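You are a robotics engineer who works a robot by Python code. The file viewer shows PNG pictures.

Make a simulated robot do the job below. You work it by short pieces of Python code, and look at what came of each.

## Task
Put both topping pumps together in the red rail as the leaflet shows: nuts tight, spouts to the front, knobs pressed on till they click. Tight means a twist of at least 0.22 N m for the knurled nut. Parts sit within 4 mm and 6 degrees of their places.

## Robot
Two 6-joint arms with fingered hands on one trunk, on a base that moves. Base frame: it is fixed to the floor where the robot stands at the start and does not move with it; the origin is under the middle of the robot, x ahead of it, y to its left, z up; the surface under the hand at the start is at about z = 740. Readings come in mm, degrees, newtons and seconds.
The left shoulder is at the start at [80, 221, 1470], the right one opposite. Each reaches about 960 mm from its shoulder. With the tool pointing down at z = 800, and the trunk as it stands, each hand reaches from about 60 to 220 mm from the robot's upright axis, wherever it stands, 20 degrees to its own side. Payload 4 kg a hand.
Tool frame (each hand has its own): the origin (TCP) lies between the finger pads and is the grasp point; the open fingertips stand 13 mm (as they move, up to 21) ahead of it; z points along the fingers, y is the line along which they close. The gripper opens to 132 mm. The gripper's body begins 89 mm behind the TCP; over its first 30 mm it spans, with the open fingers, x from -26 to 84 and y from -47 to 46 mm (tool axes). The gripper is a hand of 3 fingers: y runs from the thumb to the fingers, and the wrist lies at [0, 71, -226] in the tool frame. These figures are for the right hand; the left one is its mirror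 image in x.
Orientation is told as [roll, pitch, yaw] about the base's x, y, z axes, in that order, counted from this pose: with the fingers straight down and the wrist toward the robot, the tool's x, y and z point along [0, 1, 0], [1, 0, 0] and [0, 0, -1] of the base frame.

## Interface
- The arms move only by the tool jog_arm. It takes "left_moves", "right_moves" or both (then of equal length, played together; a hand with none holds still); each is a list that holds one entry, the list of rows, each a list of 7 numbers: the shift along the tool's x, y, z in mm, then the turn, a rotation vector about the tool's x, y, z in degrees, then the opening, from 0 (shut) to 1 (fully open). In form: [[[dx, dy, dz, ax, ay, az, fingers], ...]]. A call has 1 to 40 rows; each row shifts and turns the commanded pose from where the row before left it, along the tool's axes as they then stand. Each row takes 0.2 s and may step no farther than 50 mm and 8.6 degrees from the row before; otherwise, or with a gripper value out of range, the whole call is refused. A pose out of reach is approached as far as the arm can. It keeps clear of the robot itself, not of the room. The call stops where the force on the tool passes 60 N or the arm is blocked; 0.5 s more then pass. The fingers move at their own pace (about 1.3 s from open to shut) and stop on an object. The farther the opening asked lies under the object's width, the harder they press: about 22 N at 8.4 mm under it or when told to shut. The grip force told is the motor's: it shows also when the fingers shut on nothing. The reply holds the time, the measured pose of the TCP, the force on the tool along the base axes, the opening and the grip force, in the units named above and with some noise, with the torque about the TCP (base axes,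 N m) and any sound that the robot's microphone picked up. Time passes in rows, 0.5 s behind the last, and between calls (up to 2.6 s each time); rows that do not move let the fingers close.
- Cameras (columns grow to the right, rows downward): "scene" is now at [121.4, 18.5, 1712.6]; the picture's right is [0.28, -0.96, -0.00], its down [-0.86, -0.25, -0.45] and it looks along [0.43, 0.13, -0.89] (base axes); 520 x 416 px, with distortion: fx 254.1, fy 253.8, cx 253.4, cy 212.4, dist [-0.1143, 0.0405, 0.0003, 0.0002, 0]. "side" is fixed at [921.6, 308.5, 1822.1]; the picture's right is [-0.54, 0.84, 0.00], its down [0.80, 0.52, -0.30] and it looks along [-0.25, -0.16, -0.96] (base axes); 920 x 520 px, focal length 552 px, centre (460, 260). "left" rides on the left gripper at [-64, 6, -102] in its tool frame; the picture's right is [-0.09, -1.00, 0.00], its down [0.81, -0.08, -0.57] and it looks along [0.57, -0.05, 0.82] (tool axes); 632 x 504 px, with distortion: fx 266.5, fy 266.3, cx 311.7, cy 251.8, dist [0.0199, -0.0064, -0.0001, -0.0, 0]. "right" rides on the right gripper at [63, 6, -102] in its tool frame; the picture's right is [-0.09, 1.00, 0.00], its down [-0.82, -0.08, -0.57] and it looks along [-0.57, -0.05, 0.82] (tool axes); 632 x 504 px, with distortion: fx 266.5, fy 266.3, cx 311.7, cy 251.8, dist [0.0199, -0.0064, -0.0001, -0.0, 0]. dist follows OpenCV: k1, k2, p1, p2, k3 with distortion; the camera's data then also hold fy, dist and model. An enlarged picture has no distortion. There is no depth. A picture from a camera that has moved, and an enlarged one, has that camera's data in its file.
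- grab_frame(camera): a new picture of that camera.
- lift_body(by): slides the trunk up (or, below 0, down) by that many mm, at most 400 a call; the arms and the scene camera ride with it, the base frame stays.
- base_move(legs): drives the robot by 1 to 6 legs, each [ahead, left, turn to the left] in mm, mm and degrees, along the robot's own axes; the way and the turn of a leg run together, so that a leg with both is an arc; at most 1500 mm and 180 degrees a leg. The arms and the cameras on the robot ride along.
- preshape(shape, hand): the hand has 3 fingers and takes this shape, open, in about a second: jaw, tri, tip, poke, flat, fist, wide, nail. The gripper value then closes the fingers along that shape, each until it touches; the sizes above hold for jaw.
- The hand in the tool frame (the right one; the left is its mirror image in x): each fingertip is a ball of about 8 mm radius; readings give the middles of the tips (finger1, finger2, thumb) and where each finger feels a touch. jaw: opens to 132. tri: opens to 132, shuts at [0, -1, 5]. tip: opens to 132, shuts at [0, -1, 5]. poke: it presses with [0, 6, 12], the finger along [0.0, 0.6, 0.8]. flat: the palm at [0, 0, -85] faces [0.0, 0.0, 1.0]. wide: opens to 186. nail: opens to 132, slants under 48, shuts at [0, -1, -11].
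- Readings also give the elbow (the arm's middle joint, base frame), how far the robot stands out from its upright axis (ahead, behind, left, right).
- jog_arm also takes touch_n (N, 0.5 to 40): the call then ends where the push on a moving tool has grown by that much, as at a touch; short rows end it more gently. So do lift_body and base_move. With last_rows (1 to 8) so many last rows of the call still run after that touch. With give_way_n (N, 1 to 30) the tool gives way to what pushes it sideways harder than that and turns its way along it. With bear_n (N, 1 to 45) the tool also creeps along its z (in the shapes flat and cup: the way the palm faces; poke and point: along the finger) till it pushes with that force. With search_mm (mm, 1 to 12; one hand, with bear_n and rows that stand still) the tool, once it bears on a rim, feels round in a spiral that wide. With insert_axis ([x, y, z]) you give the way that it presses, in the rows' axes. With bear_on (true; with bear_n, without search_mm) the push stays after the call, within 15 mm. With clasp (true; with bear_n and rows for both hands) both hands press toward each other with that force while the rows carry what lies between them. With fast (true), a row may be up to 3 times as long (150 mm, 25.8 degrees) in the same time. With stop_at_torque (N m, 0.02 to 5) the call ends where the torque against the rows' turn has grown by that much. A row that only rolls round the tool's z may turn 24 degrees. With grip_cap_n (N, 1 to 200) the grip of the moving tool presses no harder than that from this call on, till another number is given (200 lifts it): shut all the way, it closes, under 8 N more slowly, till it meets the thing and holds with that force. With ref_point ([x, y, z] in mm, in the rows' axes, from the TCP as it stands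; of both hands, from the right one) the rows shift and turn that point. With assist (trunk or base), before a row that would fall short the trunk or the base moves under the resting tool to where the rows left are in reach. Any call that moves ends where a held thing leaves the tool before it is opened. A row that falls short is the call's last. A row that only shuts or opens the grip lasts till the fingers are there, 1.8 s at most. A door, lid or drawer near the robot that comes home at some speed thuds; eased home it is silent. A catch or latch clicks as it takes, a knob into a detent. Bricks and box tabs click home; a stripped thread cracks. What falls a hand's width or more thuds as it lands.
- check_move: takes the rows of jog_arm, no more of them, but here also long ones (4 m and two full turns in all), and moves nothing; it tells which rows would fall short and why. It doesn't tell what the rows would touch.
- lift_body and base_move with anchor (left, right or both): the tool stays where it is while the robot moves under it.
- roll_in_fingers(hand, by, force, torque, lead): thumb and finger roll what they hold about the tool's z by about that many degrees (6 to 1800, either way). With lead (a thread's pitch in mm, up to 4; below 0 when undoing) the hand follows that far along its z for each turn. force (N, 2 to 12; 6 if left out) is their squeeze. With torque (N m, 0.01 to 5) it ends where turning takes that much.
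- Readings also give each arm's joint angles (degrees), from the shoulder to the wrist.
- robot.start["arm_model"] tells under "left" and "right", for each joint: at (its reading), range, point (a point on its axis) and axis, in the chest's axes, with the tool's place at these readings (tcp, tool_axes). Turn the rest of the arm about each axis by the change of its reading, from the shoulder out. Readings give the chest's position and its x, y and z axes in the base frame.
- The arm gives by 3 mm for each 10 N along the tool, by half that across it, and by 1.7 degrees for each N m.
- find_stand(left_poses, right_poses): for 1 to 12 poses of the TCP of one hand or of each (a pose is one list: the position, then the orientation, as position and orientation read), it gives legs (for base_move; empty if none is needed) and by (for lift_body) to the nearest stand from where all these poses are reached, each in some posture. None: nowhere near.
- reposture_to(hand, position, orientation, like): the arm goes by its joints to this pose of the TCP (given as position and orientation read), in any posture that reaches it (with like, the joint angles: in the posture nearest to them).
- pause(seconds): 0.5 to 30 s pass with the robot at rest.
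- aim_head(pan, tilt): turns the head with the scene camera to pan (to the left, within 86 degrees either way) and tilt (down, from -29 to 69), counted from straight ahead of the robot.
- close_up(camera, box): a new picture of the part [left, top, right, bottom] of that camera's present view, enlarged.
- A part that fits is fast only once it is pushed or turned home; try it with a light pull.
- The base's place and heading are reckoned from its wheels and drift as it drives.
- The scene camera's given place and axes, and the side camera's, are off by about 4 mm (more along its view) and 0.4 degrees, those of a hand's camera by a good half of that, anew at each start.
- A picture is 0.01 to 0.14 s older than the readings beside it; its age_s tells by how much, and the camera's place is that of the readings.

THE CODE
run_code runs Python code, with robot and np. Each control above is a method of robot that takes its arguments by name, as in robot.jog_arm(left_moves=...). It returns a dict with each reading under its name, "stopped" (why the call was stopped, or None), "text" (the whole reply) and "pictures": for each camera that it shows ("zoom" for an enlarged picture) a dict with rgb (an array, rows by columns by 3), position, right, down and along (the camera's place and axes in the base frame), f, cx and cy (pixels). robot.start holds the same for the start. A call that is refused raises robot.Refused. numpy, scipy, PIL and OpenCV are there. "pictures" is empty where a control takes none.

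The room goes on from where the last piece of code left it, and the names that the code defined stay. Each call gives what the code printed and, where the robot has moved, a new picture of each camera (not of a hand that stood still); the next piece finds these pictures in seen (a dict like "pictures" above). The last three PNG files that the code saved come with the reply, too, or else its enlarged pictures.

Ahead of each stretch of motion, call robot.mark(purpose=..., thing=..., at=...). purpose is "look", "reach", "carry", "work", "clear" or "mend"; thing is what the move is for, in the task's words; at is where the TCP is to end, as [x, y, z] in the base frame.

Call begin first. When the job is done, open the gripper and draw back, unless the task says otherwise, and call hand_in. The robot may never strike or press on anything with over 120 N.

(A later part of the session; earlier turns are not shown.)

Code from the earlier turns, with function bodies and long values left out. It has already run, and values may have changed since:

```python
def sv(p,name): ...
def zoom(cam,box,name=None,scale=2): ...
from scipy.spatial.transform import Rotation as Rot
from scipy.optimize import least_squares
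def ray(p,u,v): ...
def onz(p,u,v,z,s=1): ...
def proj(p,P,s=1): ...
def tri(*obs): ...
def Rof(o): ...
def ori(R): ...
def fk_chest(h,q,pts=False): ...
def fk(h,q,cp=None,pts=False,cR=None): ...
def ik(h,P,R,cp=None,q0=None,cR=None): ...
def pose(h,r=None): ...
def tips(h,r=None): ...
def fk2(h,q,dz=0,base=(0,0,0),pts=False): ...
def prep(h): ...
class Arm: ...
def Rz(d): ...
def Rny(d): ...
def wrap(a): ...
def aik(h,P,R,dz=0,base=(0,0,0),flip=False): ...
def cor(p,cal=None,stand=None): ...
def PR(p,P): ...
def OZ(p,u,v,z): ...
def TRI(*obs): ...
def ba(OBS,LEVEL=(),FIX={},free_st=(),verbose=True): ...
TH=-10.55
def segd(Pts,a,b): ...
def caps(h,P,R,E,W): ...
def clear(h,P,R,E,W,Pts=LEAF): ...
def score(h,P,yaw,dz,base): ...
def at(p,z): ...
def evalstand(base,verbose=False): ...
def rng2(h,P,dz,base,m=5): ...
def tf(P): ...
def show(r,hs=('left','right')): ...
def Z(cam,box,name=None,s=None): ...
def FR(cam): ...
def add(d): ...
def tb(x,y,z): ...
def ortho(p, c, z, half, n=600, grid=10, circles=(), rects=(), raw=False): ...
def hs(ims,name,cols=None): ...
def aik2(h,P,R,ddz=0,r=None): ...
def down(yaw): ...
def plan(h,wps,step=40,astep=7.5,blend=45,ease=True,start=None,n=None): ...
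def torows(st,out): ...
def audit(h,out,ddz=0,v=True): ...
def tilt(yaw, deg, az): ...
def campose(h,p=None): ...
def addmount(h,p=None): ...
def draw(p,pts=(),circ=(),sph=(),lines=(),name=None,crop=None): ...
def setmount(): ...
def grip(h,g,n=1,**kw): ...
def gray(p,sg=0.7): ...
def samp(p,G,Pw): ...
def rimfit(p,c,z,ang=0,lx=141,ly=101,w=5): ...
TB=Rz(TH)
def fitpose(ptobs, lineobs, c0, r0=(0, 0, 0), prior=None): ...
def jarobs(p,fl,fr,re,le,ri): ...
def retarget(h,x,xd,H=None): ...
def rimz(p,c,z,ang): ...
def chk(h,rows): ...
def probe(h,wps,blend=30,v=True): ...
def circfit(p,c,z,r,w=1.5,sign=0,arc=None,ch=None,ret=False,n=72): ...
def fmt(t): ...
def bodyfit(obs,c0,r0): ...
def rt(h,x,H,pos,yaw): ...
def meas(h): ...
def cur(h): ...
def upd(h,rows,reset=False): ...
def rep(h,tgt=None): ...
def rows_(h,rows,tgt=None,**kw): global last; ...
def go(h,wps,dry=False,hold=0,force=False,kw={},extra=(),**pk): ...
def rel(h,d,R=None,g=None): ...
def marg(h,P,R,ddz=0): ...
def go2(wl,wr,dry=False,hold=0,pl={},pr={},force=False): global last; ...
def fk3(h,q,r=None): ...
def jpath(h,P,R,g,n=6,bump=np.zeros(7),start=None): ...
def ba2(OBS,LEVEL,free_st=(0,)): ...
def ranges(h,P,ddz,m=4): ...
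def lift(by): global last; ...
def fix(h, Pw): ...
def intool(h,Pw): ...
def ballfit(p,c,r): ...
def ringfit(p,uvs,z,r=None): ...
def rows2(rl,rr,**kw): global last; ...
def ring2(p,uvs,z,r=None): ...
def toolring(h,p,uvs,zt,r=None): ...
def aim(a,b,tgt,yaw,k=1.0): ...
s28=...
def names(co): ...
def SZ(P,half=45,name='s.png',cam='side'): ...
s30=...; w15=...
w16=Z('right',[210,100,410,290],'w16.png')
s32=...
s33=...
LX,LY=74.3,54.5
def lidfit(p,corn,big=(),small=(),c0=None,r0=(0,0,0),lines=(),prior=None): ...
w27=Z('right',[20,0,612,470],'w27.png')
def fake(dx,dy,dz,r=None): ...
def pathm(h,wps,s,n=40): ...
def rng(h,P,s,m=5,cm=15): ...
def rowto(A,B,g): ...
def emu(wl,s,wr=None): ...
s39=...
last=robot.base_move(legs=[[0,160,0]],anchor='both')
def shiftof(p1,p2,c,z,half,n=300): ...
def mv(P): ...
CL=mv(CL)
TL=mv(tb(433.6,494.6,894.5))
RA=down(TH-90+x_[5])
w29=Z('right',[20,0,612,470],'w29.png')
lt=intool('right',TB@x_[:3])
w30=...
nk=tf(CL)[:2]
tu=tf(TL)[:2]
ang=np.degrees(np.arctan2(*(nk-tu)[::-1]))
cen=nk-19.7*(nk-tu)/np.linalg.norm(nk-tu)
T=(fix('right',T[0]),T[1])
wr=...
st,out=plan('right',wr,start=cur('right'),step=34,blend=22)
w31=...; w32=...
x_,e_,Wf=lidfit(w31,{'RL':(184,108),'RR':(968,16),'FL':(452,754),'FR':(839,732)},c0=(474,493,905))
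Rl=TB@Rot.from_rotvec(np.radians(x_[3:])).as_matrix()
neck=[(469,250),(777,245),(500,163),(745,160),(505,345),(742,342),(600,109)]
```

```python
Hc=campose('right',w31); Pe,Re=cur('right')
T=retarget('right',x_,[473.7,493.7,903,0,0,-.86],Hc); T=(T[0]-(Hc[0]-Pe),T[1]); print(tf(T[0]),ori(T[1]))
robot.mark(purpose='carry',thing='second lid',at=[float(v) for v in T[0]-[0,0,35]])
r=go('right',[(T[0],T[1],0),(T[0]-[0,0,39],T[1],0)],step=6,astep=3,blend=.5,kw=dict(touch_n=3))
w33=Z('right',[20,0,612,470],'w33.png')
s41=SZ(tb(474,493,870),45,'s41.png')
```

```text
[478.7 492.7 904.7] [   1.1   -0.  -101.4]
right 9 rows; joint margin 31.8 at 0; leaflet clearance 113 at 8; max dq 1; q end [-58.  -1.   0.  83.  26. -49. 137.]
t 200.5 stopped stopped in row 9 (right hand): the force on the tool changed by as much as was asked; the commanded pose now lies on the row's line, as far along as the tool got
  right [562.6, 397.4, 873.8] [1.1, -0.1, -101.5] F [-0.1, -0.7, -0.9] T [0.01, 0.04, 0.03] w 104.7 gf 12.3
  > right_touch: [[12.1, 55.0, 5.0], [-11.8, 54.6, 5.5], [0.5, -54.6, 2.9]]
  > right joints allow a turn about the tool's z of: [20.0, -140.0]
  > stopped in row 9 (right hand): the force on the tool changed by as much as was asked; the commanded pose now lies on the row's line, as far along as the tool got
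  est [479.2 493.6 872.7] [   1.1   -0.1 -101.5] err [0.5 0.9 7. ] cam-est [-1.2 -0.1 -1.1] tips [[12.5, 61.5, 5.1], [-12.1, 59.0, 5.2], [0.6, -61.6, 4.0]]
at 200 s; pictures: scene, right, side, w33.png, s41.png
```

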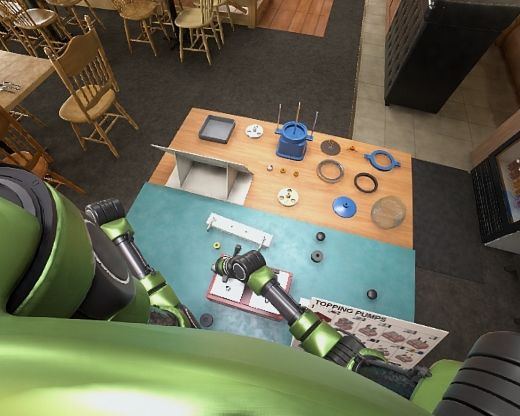

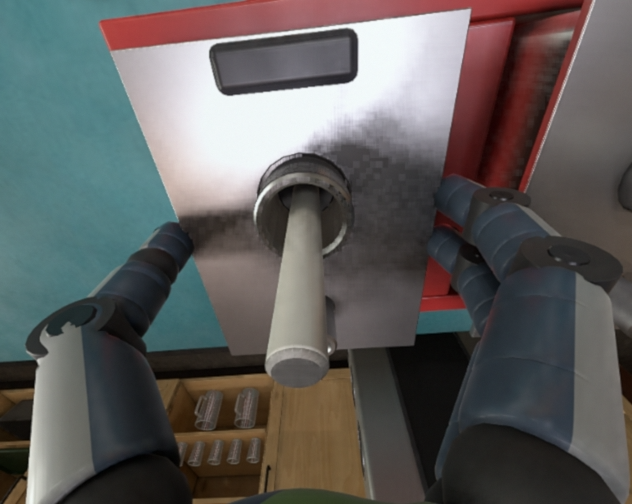

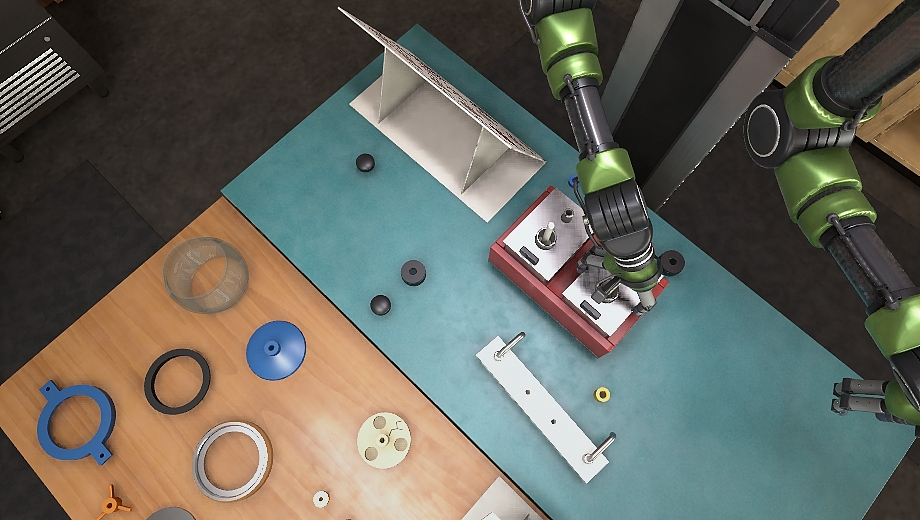

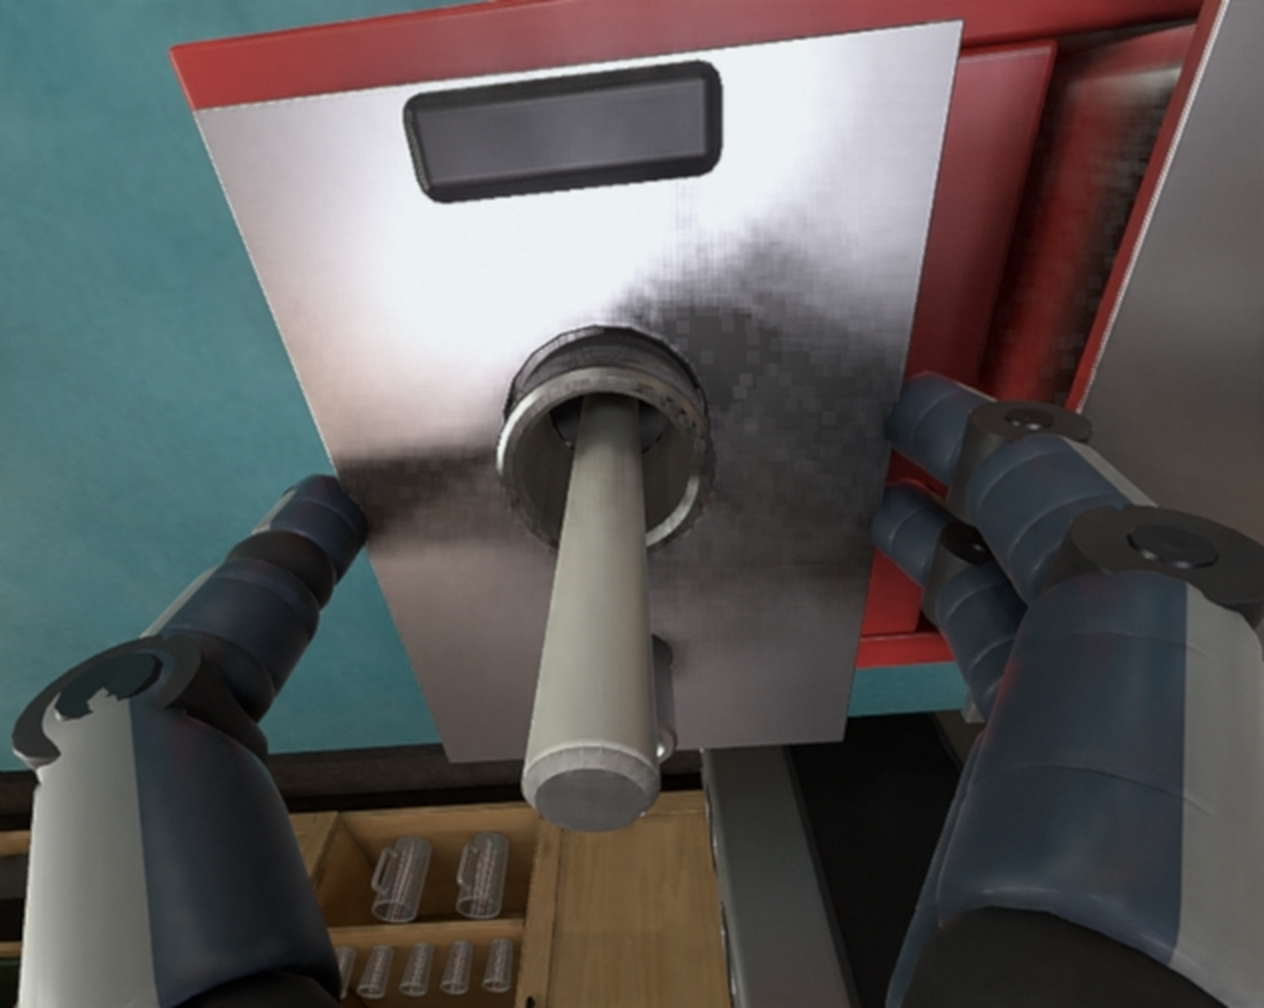

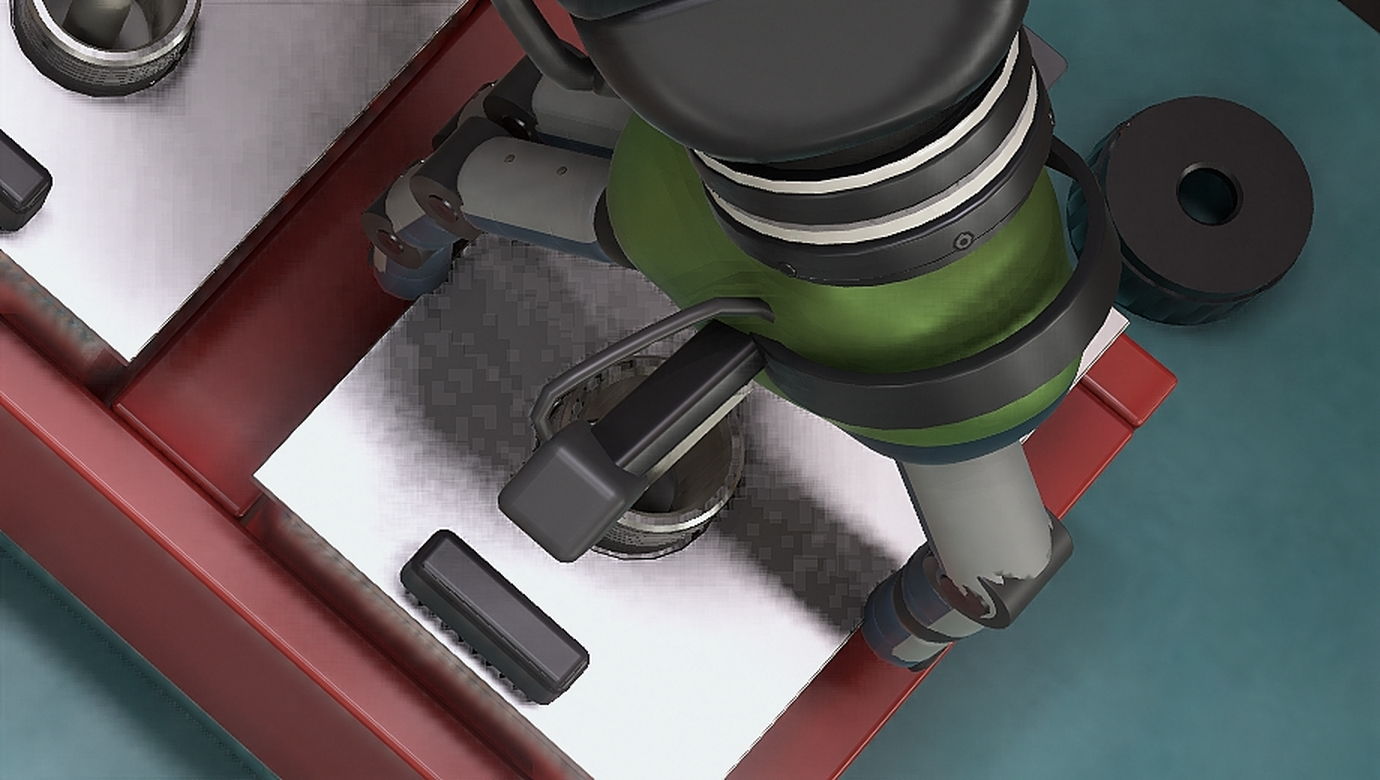

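```python
x_,e_,Wf=lidfit(w33,{'RL':(193,111),'RR':(962,20),'FL':(449,763),'FR':(843,741)},c0=(474,493,870))
print(x_,e_,intool('right',TB@x_[:3])); print(Wf([[LX,LY,0],[LX,-LY,0],[-LX,LY,0],[-LX,-LY,0],[19.7,0,0],[-40.2,0,0]]))
xr,e_,Wr=lidfit(w27,{'RL':(189,68),'FL':(451,754),'FR':(854,731)},c0=(473,350,868),lines=[('RR','FR',967,40),('RL','RR',560,17)]); print('right lid when held',xr,e_)
print('side R',[tf(OZ(s39,u,v,867.5)) for u,v in ((267,470),(1113,326),(726,3))])
print('side L',[tf(OZ(s41,u,v,867.5)) for u,v in ((254,476),(1130,322))])
print('neck',ringfit(w33,[(514,460),(695,455),(604,391),(540,405),(670,402),(545,520),(668,520)],885.8))
```

```text
[473.  494.1 870.4  -0.    1.8  -0.9] 0.06590964948758006 [-5.  -0.4  1.2]
[[548.2 547.3 868. ]
 [546.4 438.3 868.1]
 [399.7 549.8 872.8]
 [397.9 440.8 872.9]
 [492.7 493.7 869.8]
 [432.9 494.7 871.7]]
right lid when held [472.1 350.5 868.   -0.   -0.1  -0.4] 0.03894370680388343
side R [array([546.5, 293.9, 867.5]), array([398.8, 404.4, 867.5]), array([397.2, 295.2, 867.5])]
side L [array([548.6, 437.5, 867.5]), array([399.3, 549.3, 867.5])]
neck [492.8 493.4  14.9]
at 200 s; pictures: none, as the robot has not moved
```

```python
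Hc=campose('right',w33); Pe,Re=cur('right')
T=retarget('right',x_,[473.3,494.0,867.2,0,0,-.88],Hc); T=(T[0]-(Hc[0]-Pe),T[1]); print(tf(T[0]),ori(T[1]))
r=go('right',[(T[0],T[1],0)],step=2,astep=1.2,ease=False,kw=dict(touch_n=4))
w34=Z('right',[20,0,612,470],'w34.png')
s42=SZ(tb(474,493,870),45,'s42.png')
```

```text
[479.4 493.6 869.7] [   2.9    0.  -101.4]
right 2 rows; joint margin 34.1 at 1; leaflet clearance 116 at 1; max dq 1; q end [-59.  -2.   0.  85.  23. -48. 138.]
t 201.7 stopped stopped in row 2 (right hand): the force on the tool changed by as much as was asked; the commanded pose now lies on the row's line, as far along as the tool got
  right [562.6, 397.9, 873.6] [2.2, 0.0, -101.4] F [-0.6, -0.9, -0.7] T [0.04, 0.01, 0.03] w 104.7 gf 12.1
  > right_touch: [[11.7, 54.7, 5.3], [-12.2, 55.1, 5.8], [-0.5, -55.1, 2.9]]
  > right joints allow a turn about the tool's z of: [20.0, -330.0]
  > stopped in row 2 (right hand): the force on the tool changed by as much as was asked; the commanded pose now lies on the row's line, as far along as the tool got
  est [479.1 493.6 872.9] [   2.2   -0.1 -101.4] err [-0.3  0.1  3.2] cam-est [-1.1 -0.6 -0.7] tips [[12.5, 61.5, 5.1], [-12.1, 59.0, 5.2], [0.6, -61.6, 4.0]]
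at 202 s; pictures: scene, side, w34.png, s42.png
```

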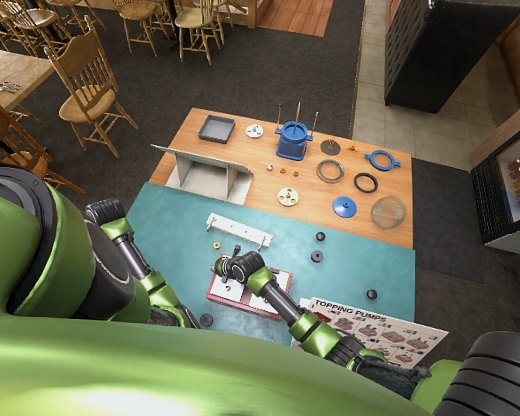

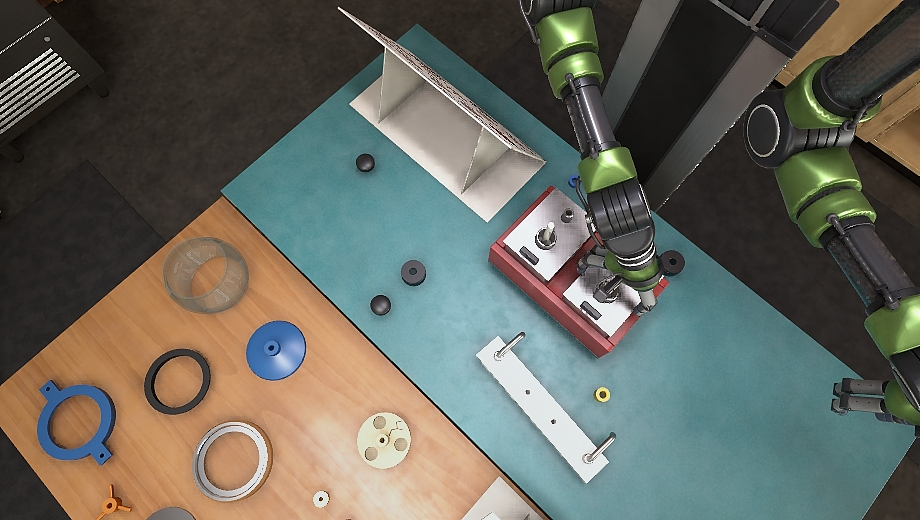

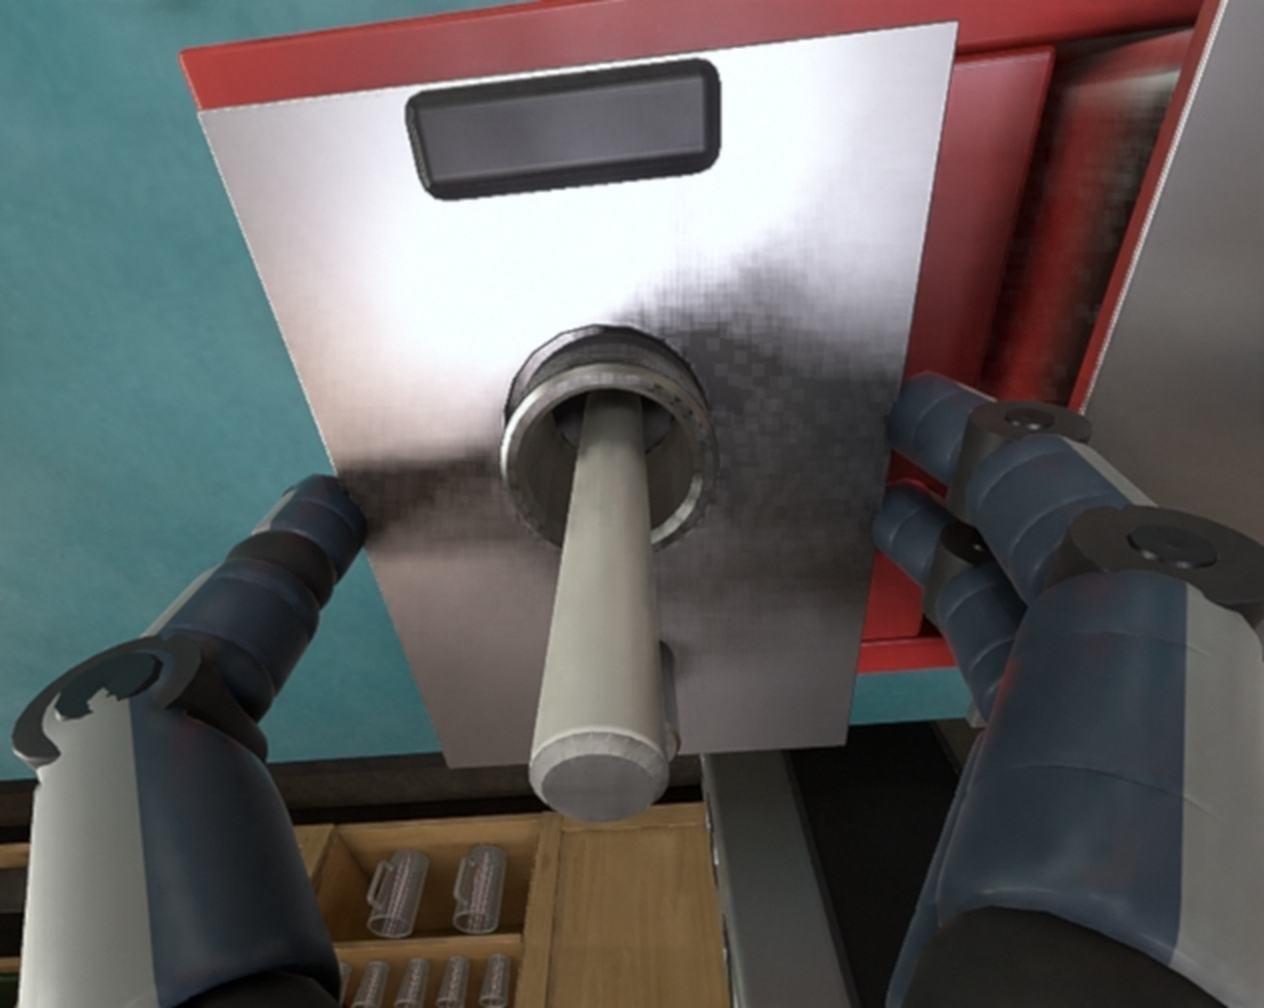

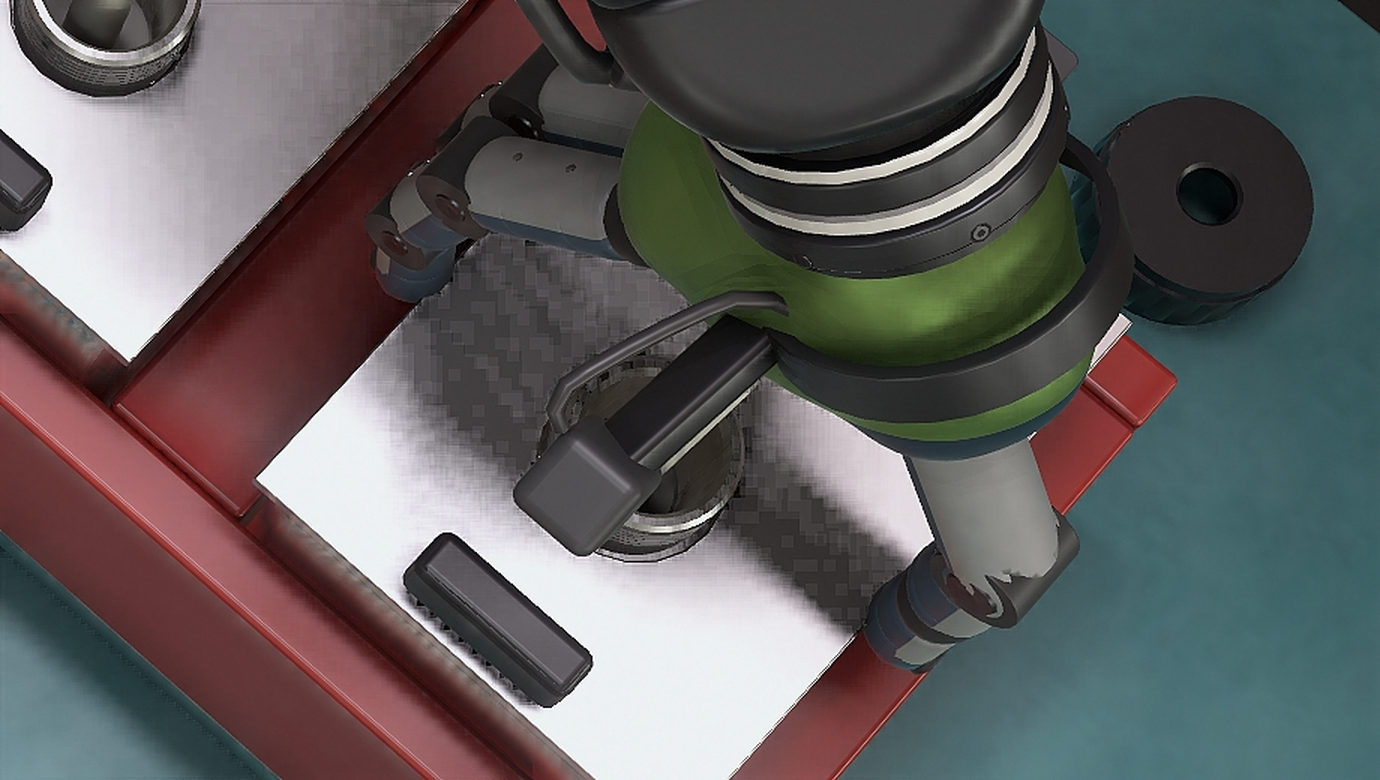

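```python
x_,e_,Wf=lidfit(w34,{'RL':(199,112),'RR':(958,21),'FL':(447,768),'FR':(845,746)},c0=(474,493,870))
print(x_,e_); cz=Wf([[LX,LY,0],[LX,-LY,0],[-LX,LY,0],[-LX,-LY,0]]); print(cz)
sL=Z('side',[545,225,695,345],'sL.png')
rr=tf(OZ(s42,256,481,867.7)); fl=tf(OZ(s42,1131,323,872.5)); print('lid L (side)',(rr+fl)/2,np.degrees(np.arctan2(*(rr-fl)[1::-1]))+np.degrees(np.arctan2(LY,LX)))
rr=tf(OZ(s39,267,470,867.7)); fl=tf(OZ(s39,1113,326,867.7)); print('lid R (side)',(rr+fl)/2,np.degrees(np.arctan2(*(rr-fl)[1::-1]))+np.degrees(np.arctan2(LY,LX)))
hs([ortho(s32,(474,493.5),863.5,85,700,rects=[(474.4,493.5,143,103,0)]),ortho(s33,(474,349.5),863.5,85,700,rects=[(474,349.5,143,103,0)])],'d2.png')
```

```text
[473.2 493.6 871.1  -0.2   1.9  -0.8] 0.07605640922961258
[[548.2 547.  868.4]
 [546.6 438.  868.7]
 [399.7 549.1 873.4]
 [398.1 440.2 873.7]]
lid L (side) [475.5 493.8 870.1] -0.6101015479196263
lid R (side) [472.7 349.2 867.7] -0.5248869435208761
at 202 s; pictures: sL.png, d2.png
```

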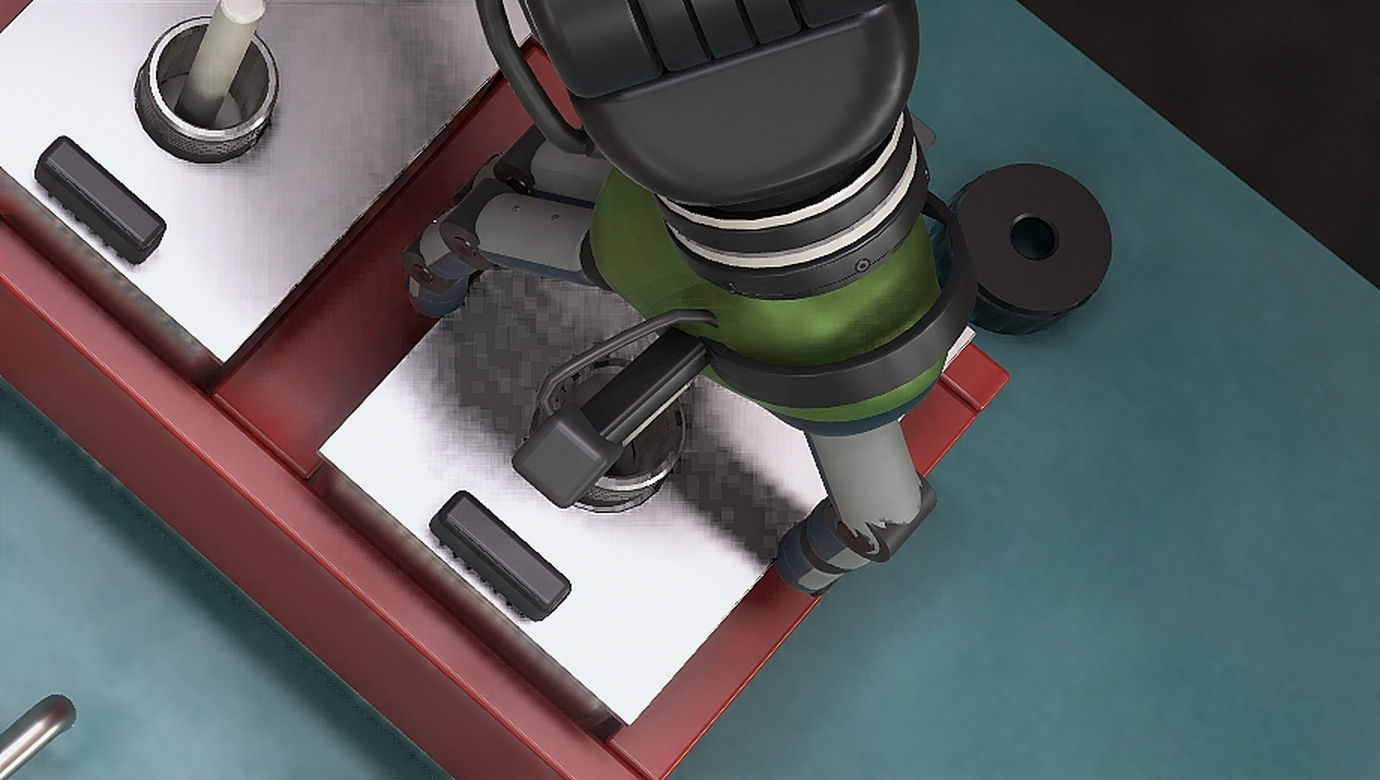

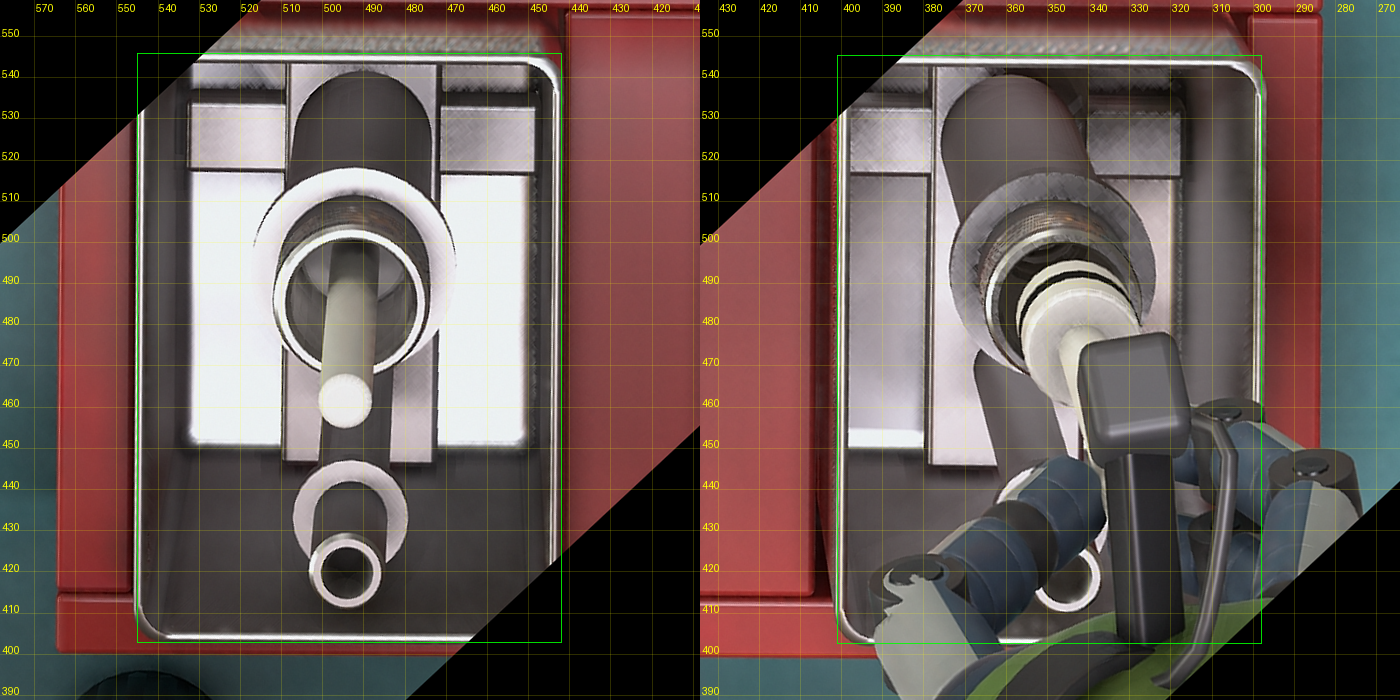

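```python
def linefit(p,A,B,w=2.0,sign=0,n=25,t=(.1,.9)):
    """edge offset (table xy, to the left of A->B) along a 3D segment given in table coords"""
    G=gray(p); A=np.array(A,float);B=np.array(B,float); d=(B-A); nn=np.array([-d[1],d[0],0]); nn/=np.linalg.norm(nn)
    ts=np.linspace(*t,n); o=np.linspace(-w,w,81); Pw=(A+ts[:,None,None]*d+o[None,:,None]*nn)@TB.T
    V=samp(p,G,Pw); D=np.gradient(V,axis=1); D=np.abs(D) if sign==0 else D*sign; ok=~np.isnan(D).any(1)
    off=o[np.nan_to_num(D).argmax(1)]
    f=least_squares(lambda x:(x[0]+x[1]*ts-off)[ok],[np.median(off[ok]),0],loss='cauchy',f_scale=.15); return f.x[0],f.x[0]+f.x[1],int((np.abs(f.fun)<.25).sum())
for nm,(u,v),z_ in (('RR',(319,453),868.2),('RL',(626,725),867.9),('FL',(975,332),872.9)): print(nm,tf(OZ(sL,u,v,z_)))
print('jar L',rimfit(s32,(474.4,493.7),863.5),rimfit(s30,(474.4,493.7),863.5),rimfit(w16,(474.4,495),863.5),rimfit(w15,(474.4,495),863.5))
print('neck L',circfit(s32,(493.7,492.5),863.5,24.1,1.2),circfit(s32,(494,492.8),885.8,15.6,1),circfit(s32,(434,493.8),894.5,6,1),circfit(s32,(433,493.4),863.5,13.9,1))
print('jar R',rimfit(s33,(474,349.7),863.5),rimfit(s28,(474,349.7),863.5))
print('neck R',circfit(s39,(492.7,348.9),885.8,15.6,1),circfit(s39,(432.6,349.5),894.5,6,1))
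for (u,v) in ((267,470),(1113,326),(726,3)): print('lid R',tf(OZ(s39,u,v,867.5)))
sM=Z('scene',[195,245,305,335],'sM.png')
lM=Z('left',[0,0,200,160],'lM.png')
```

```text
RR [549.7 438.7 868.2]
RL [551.1 546.7 867.9]
FL [401.7 548.8 872.9]
jar L (array([474.5, 493.9]), np.float64(-0.39), np.float64(140.9), np.float64(100.8), 52) (array([474.3, 493.9]), np.float64(-0.47), np.float64(141.2), np.float64(100.9), 41) (array([474.4, 495.5]), np.float64(-0.52), np.float64(141.0), np.float64(100.5), 15) (array([473.1, 496.2]), np.float64(-0.62), np.float64(141.0), np.float64(100.7), 28)
neck L (array([493.5, 492.6]), np.float64(24.789713295767154), 33) (array([493.7, 492.6]), np.float64(15.674660673999252), 62) (array([433.7, 493.4]), np.float64(6.124306472080482), 72) (array([433.2, 493.4]), np.float64(13.925046284209492), 55)
jar R (array([474. , 349.3]), np.float64(-0.38), np.float64(140.2), np.float64(101.0), 45) (array([473.9, 349.3]), np.float64(-0.33), np.float64(140.3), np.float64(101.1), 46)
neck R (array([492.6, 348.9]), np.float64(15.701203872645193), 63) (array([432.6, 349.5]), np.float64(6.1232335016136705), 71)
lid R [546.5 293.9 867.5]
lid R [398.8 404.4 867.5]
lid R [397.2 295.2 867.5]
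at 202 s; pictures: sM.png, lM.png
```

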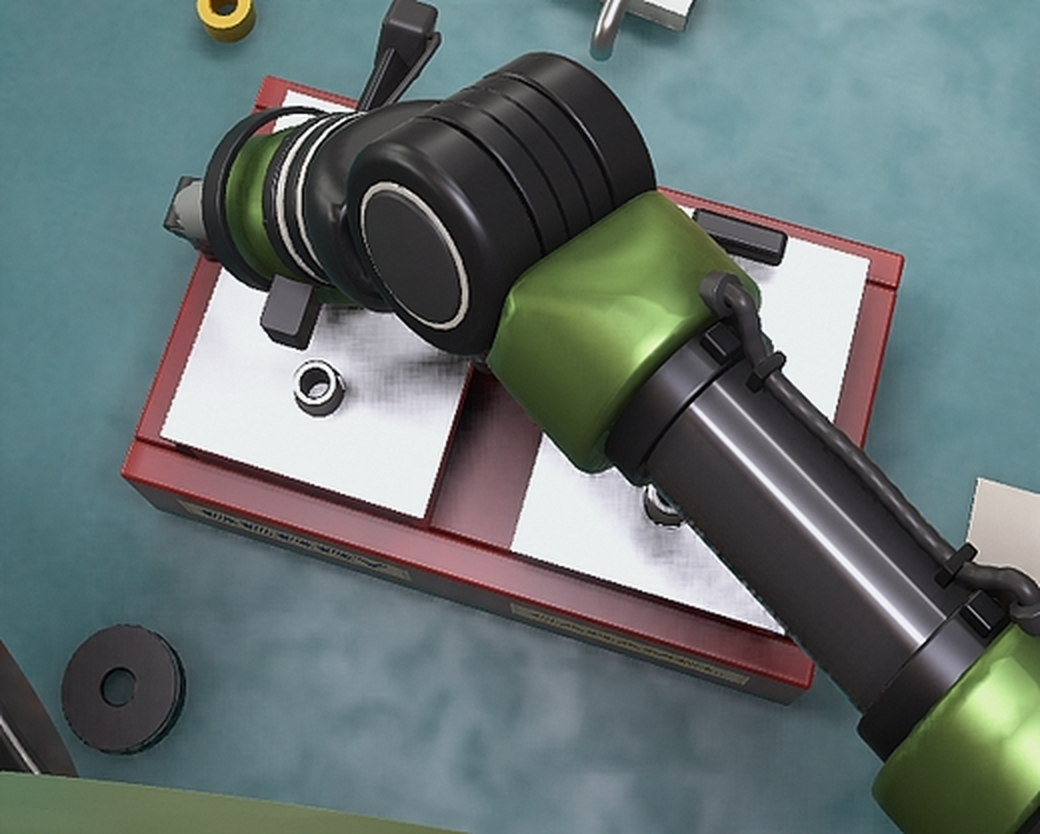

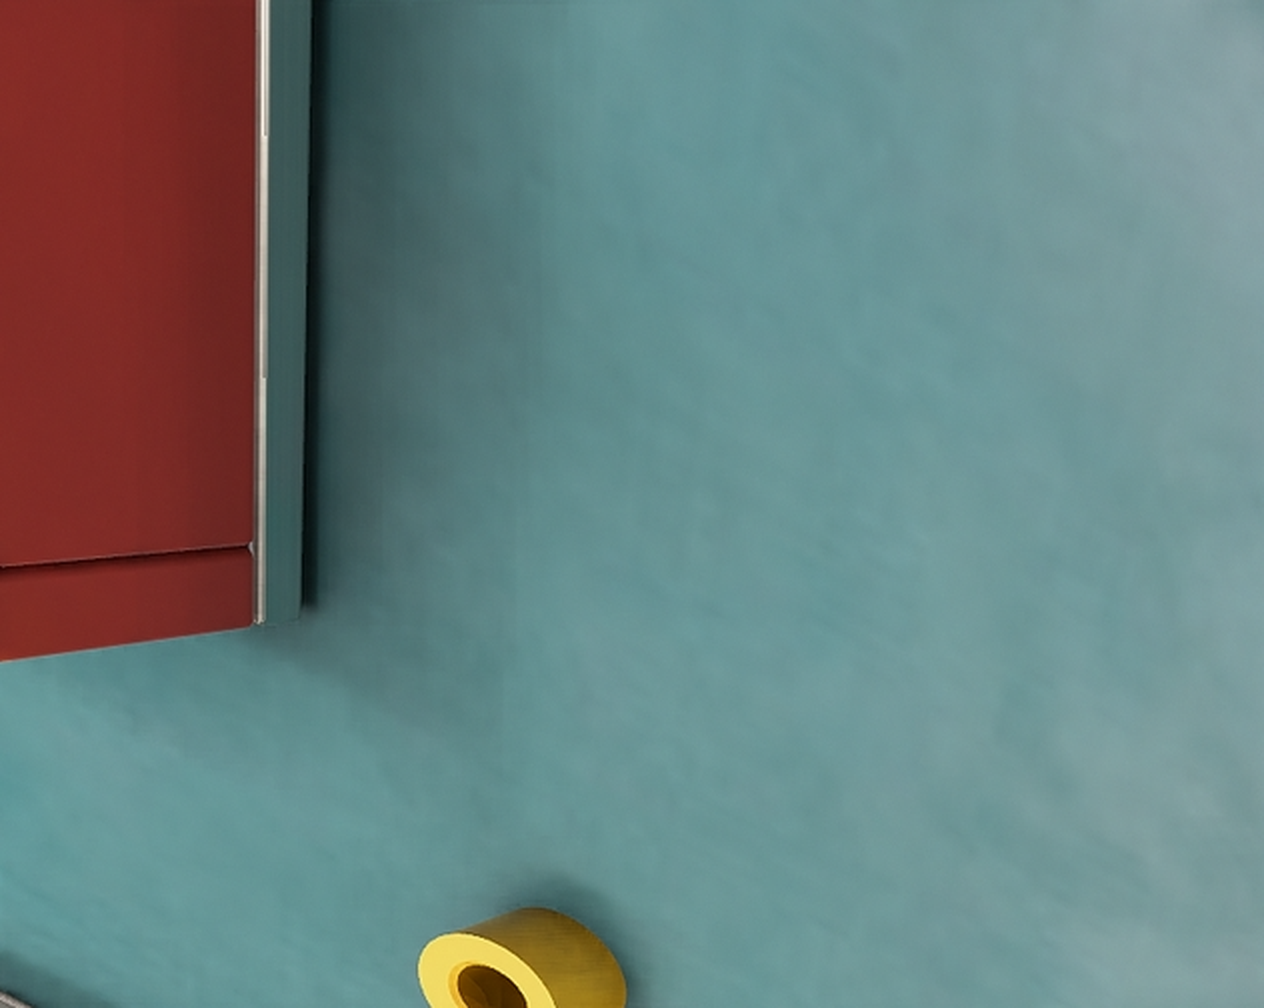

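```python
cc=[(493.7,492.6,15.7),(493.7,492.6,18)]
hs([ortho(s32,(493.7,492.6),885.8,28,500,circles=cc),ortho(s41,(493.7,492.6),885.8,28,500,circles=cc),ortho(s42,(493.7,492.6),885.8,28,500,circles=cc),
    ortho(s39,(492.6,348.9),867.5,28,500,circles=[(492.6,348.9,19.3)]),ortho(s41,(493.7,492.6),869.5,28,500,circles=[(493.7,492.6,19.3)]),ortho(s42,(493.7,492.6),870,28,500,circles=[(493.7,492.6,19.3)])],'d2.png',3)
print(circfit(s42,(494,492.8),885.8,15.6,1.5,arc=(-20,150)),circfit(s41,(494,492.8),885.8,15.6,1.5,arc=(-20,150)))
w35=Z('right',[240,135,370,265],'w35.png')
```

```text
(array([493.8, 492.8]), np.float64(15.700126430554414), 43) (array([493.5, 494.1]), np.float64(14.368528376583928), 51)
at 202 s; pictures: d2.png, w35.png
```

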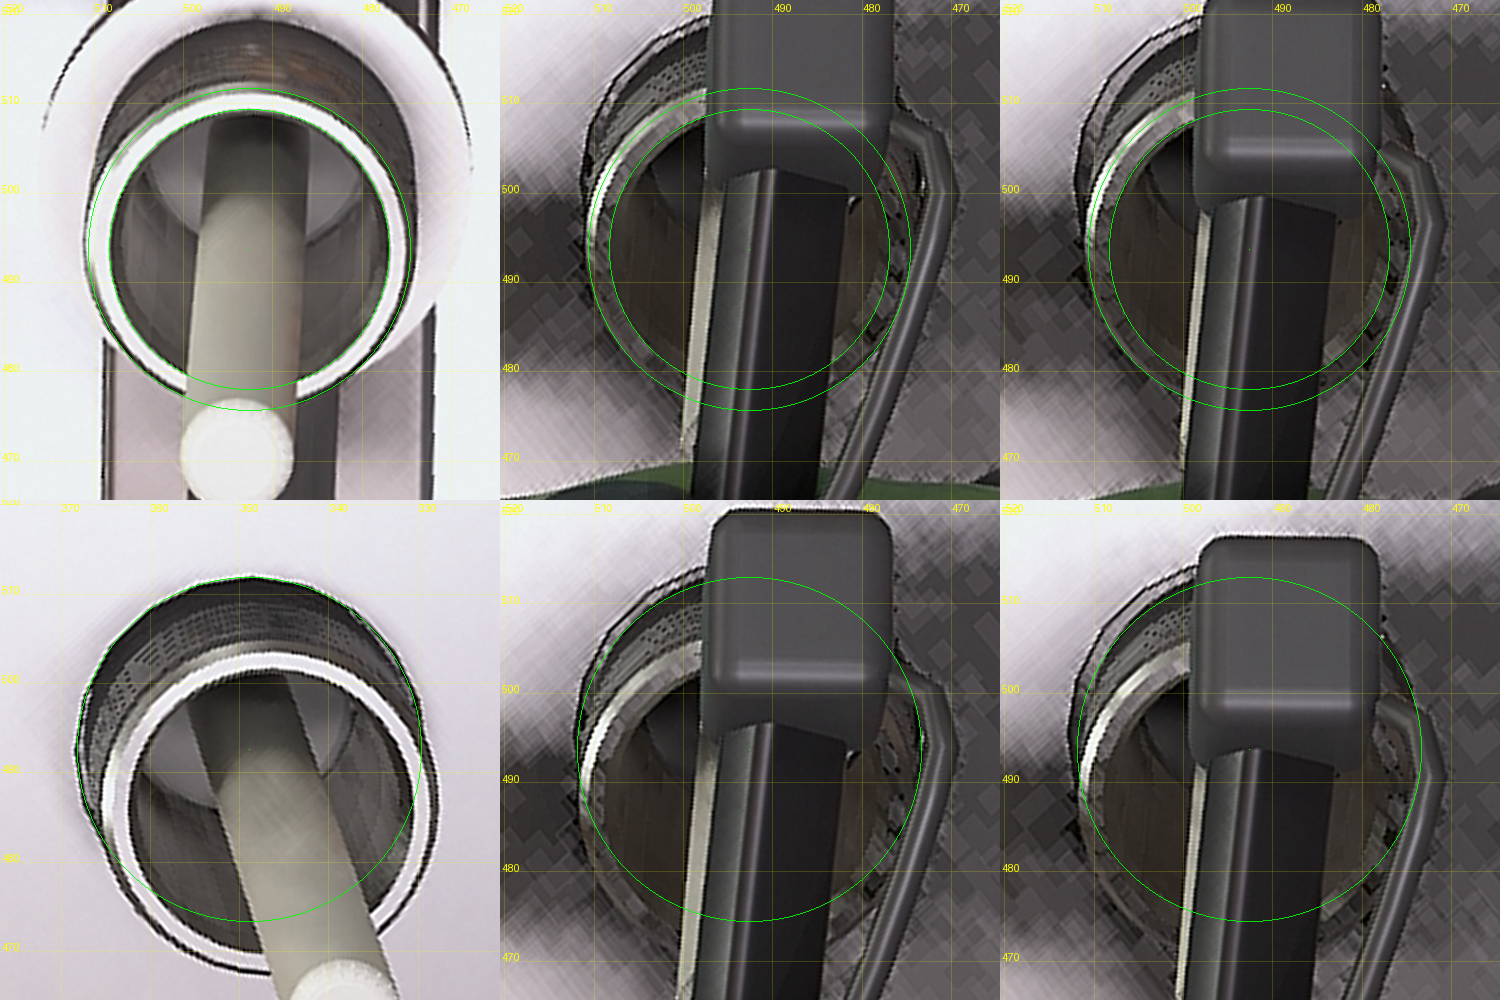

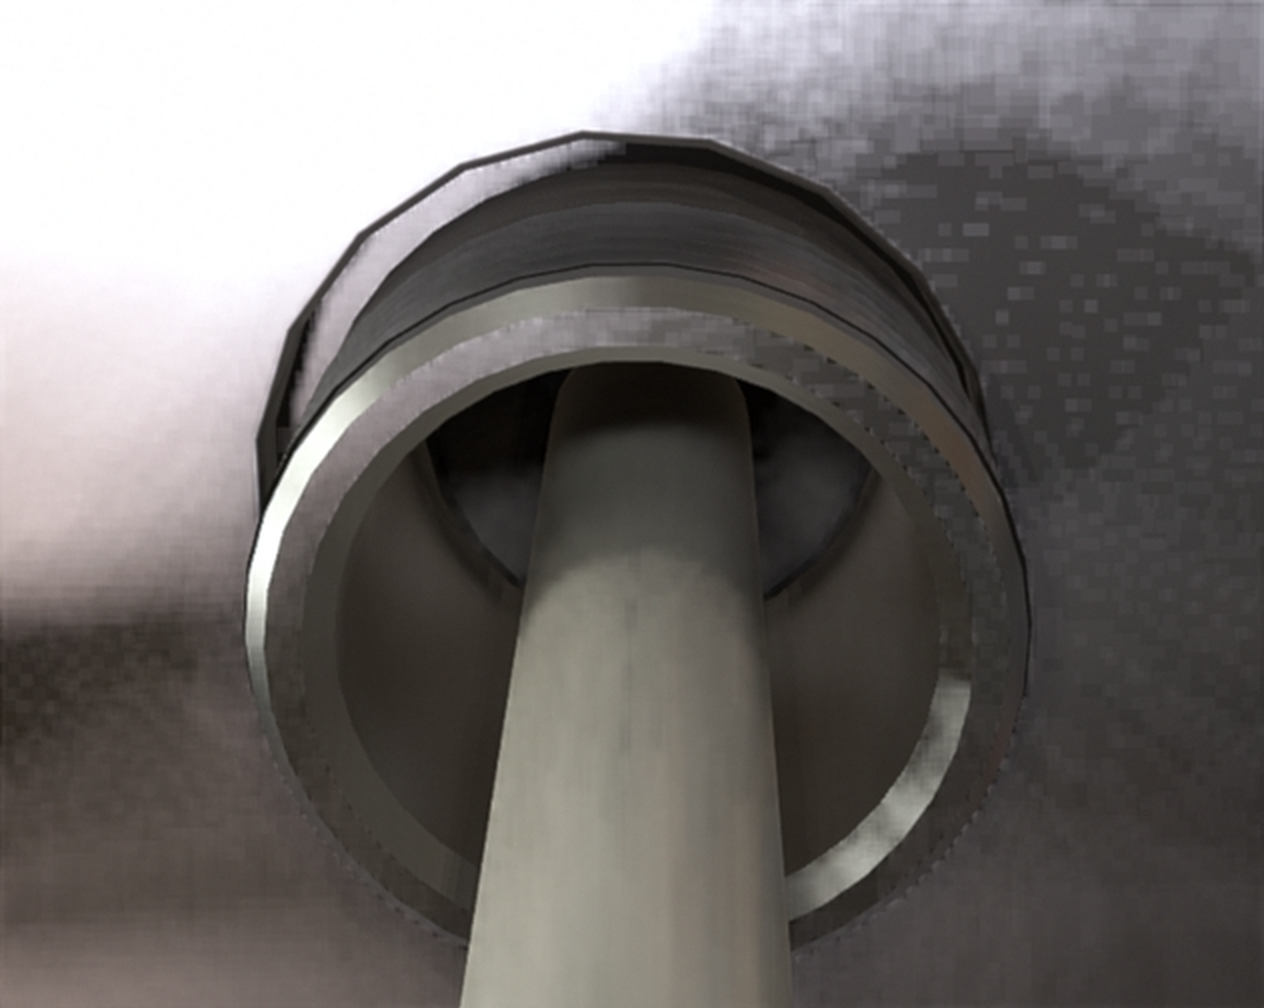

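```python
Pe,Re=cur('right')
P1=Pe+tb(-1.4,-.6,.4)
robot.mark(purpose='carry',thing='second lid',at=[float(v) for v in P1-[0,0,4]])
r=go('right',[(P1,Re,0),(P1-[0,0,4.4],Re,0)],step=1.5,ease=False,blend=.1,kw=dict(touch_n=4))
w36=Z('right',[20,0,612,470],'w36.png')
s43=SZ(tb(474,493,870),45,'s43.png')
```

```text
right 4 rows; joint margin 33.9 at 0; leaflet clearance 115 at 3; max dq 0; q end [-58.  -2.   0.  85.  24. -49. 138.]
t 203.3 stopped stopped in row 4 (right hand): the force on the tool changed by as much as was asked; the commanded pose now lies on the row's line, as far along as the tool got
  right [560.2, 397.0, 870.9] [2.2, 0.0, -101.4] F [1.0, 1.2, -0.9] T [0.06, 0.03, 0.01] w 104.7 gf 11.7
  > right_touch: [[11.8, 54.7, 4.7], [-12.2, 54.9, 4.9], [0.0, -54.4, 3.6]]
  > right joints allow a turn about the tool's z of: [20.0, -330.0]
  > stopped in row 4 (right hand): the force on the tool changed by as much as was asked; the commanded pose now lies on the row's line, as far along as the tool got
  est [477.4 492.5 870.7] [   2.2   -0.  -101.4] err [-0.3 -0.5  1.7] cam-est [-0.6 -0.4 -0.2] tips [[12.1, 60.4, 5.3], [-12.1, 59.0, 5.2], [0.6, -61.6, 4.0]]
at 203 s; pictures: scene, side, w36.png, s43.png
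```

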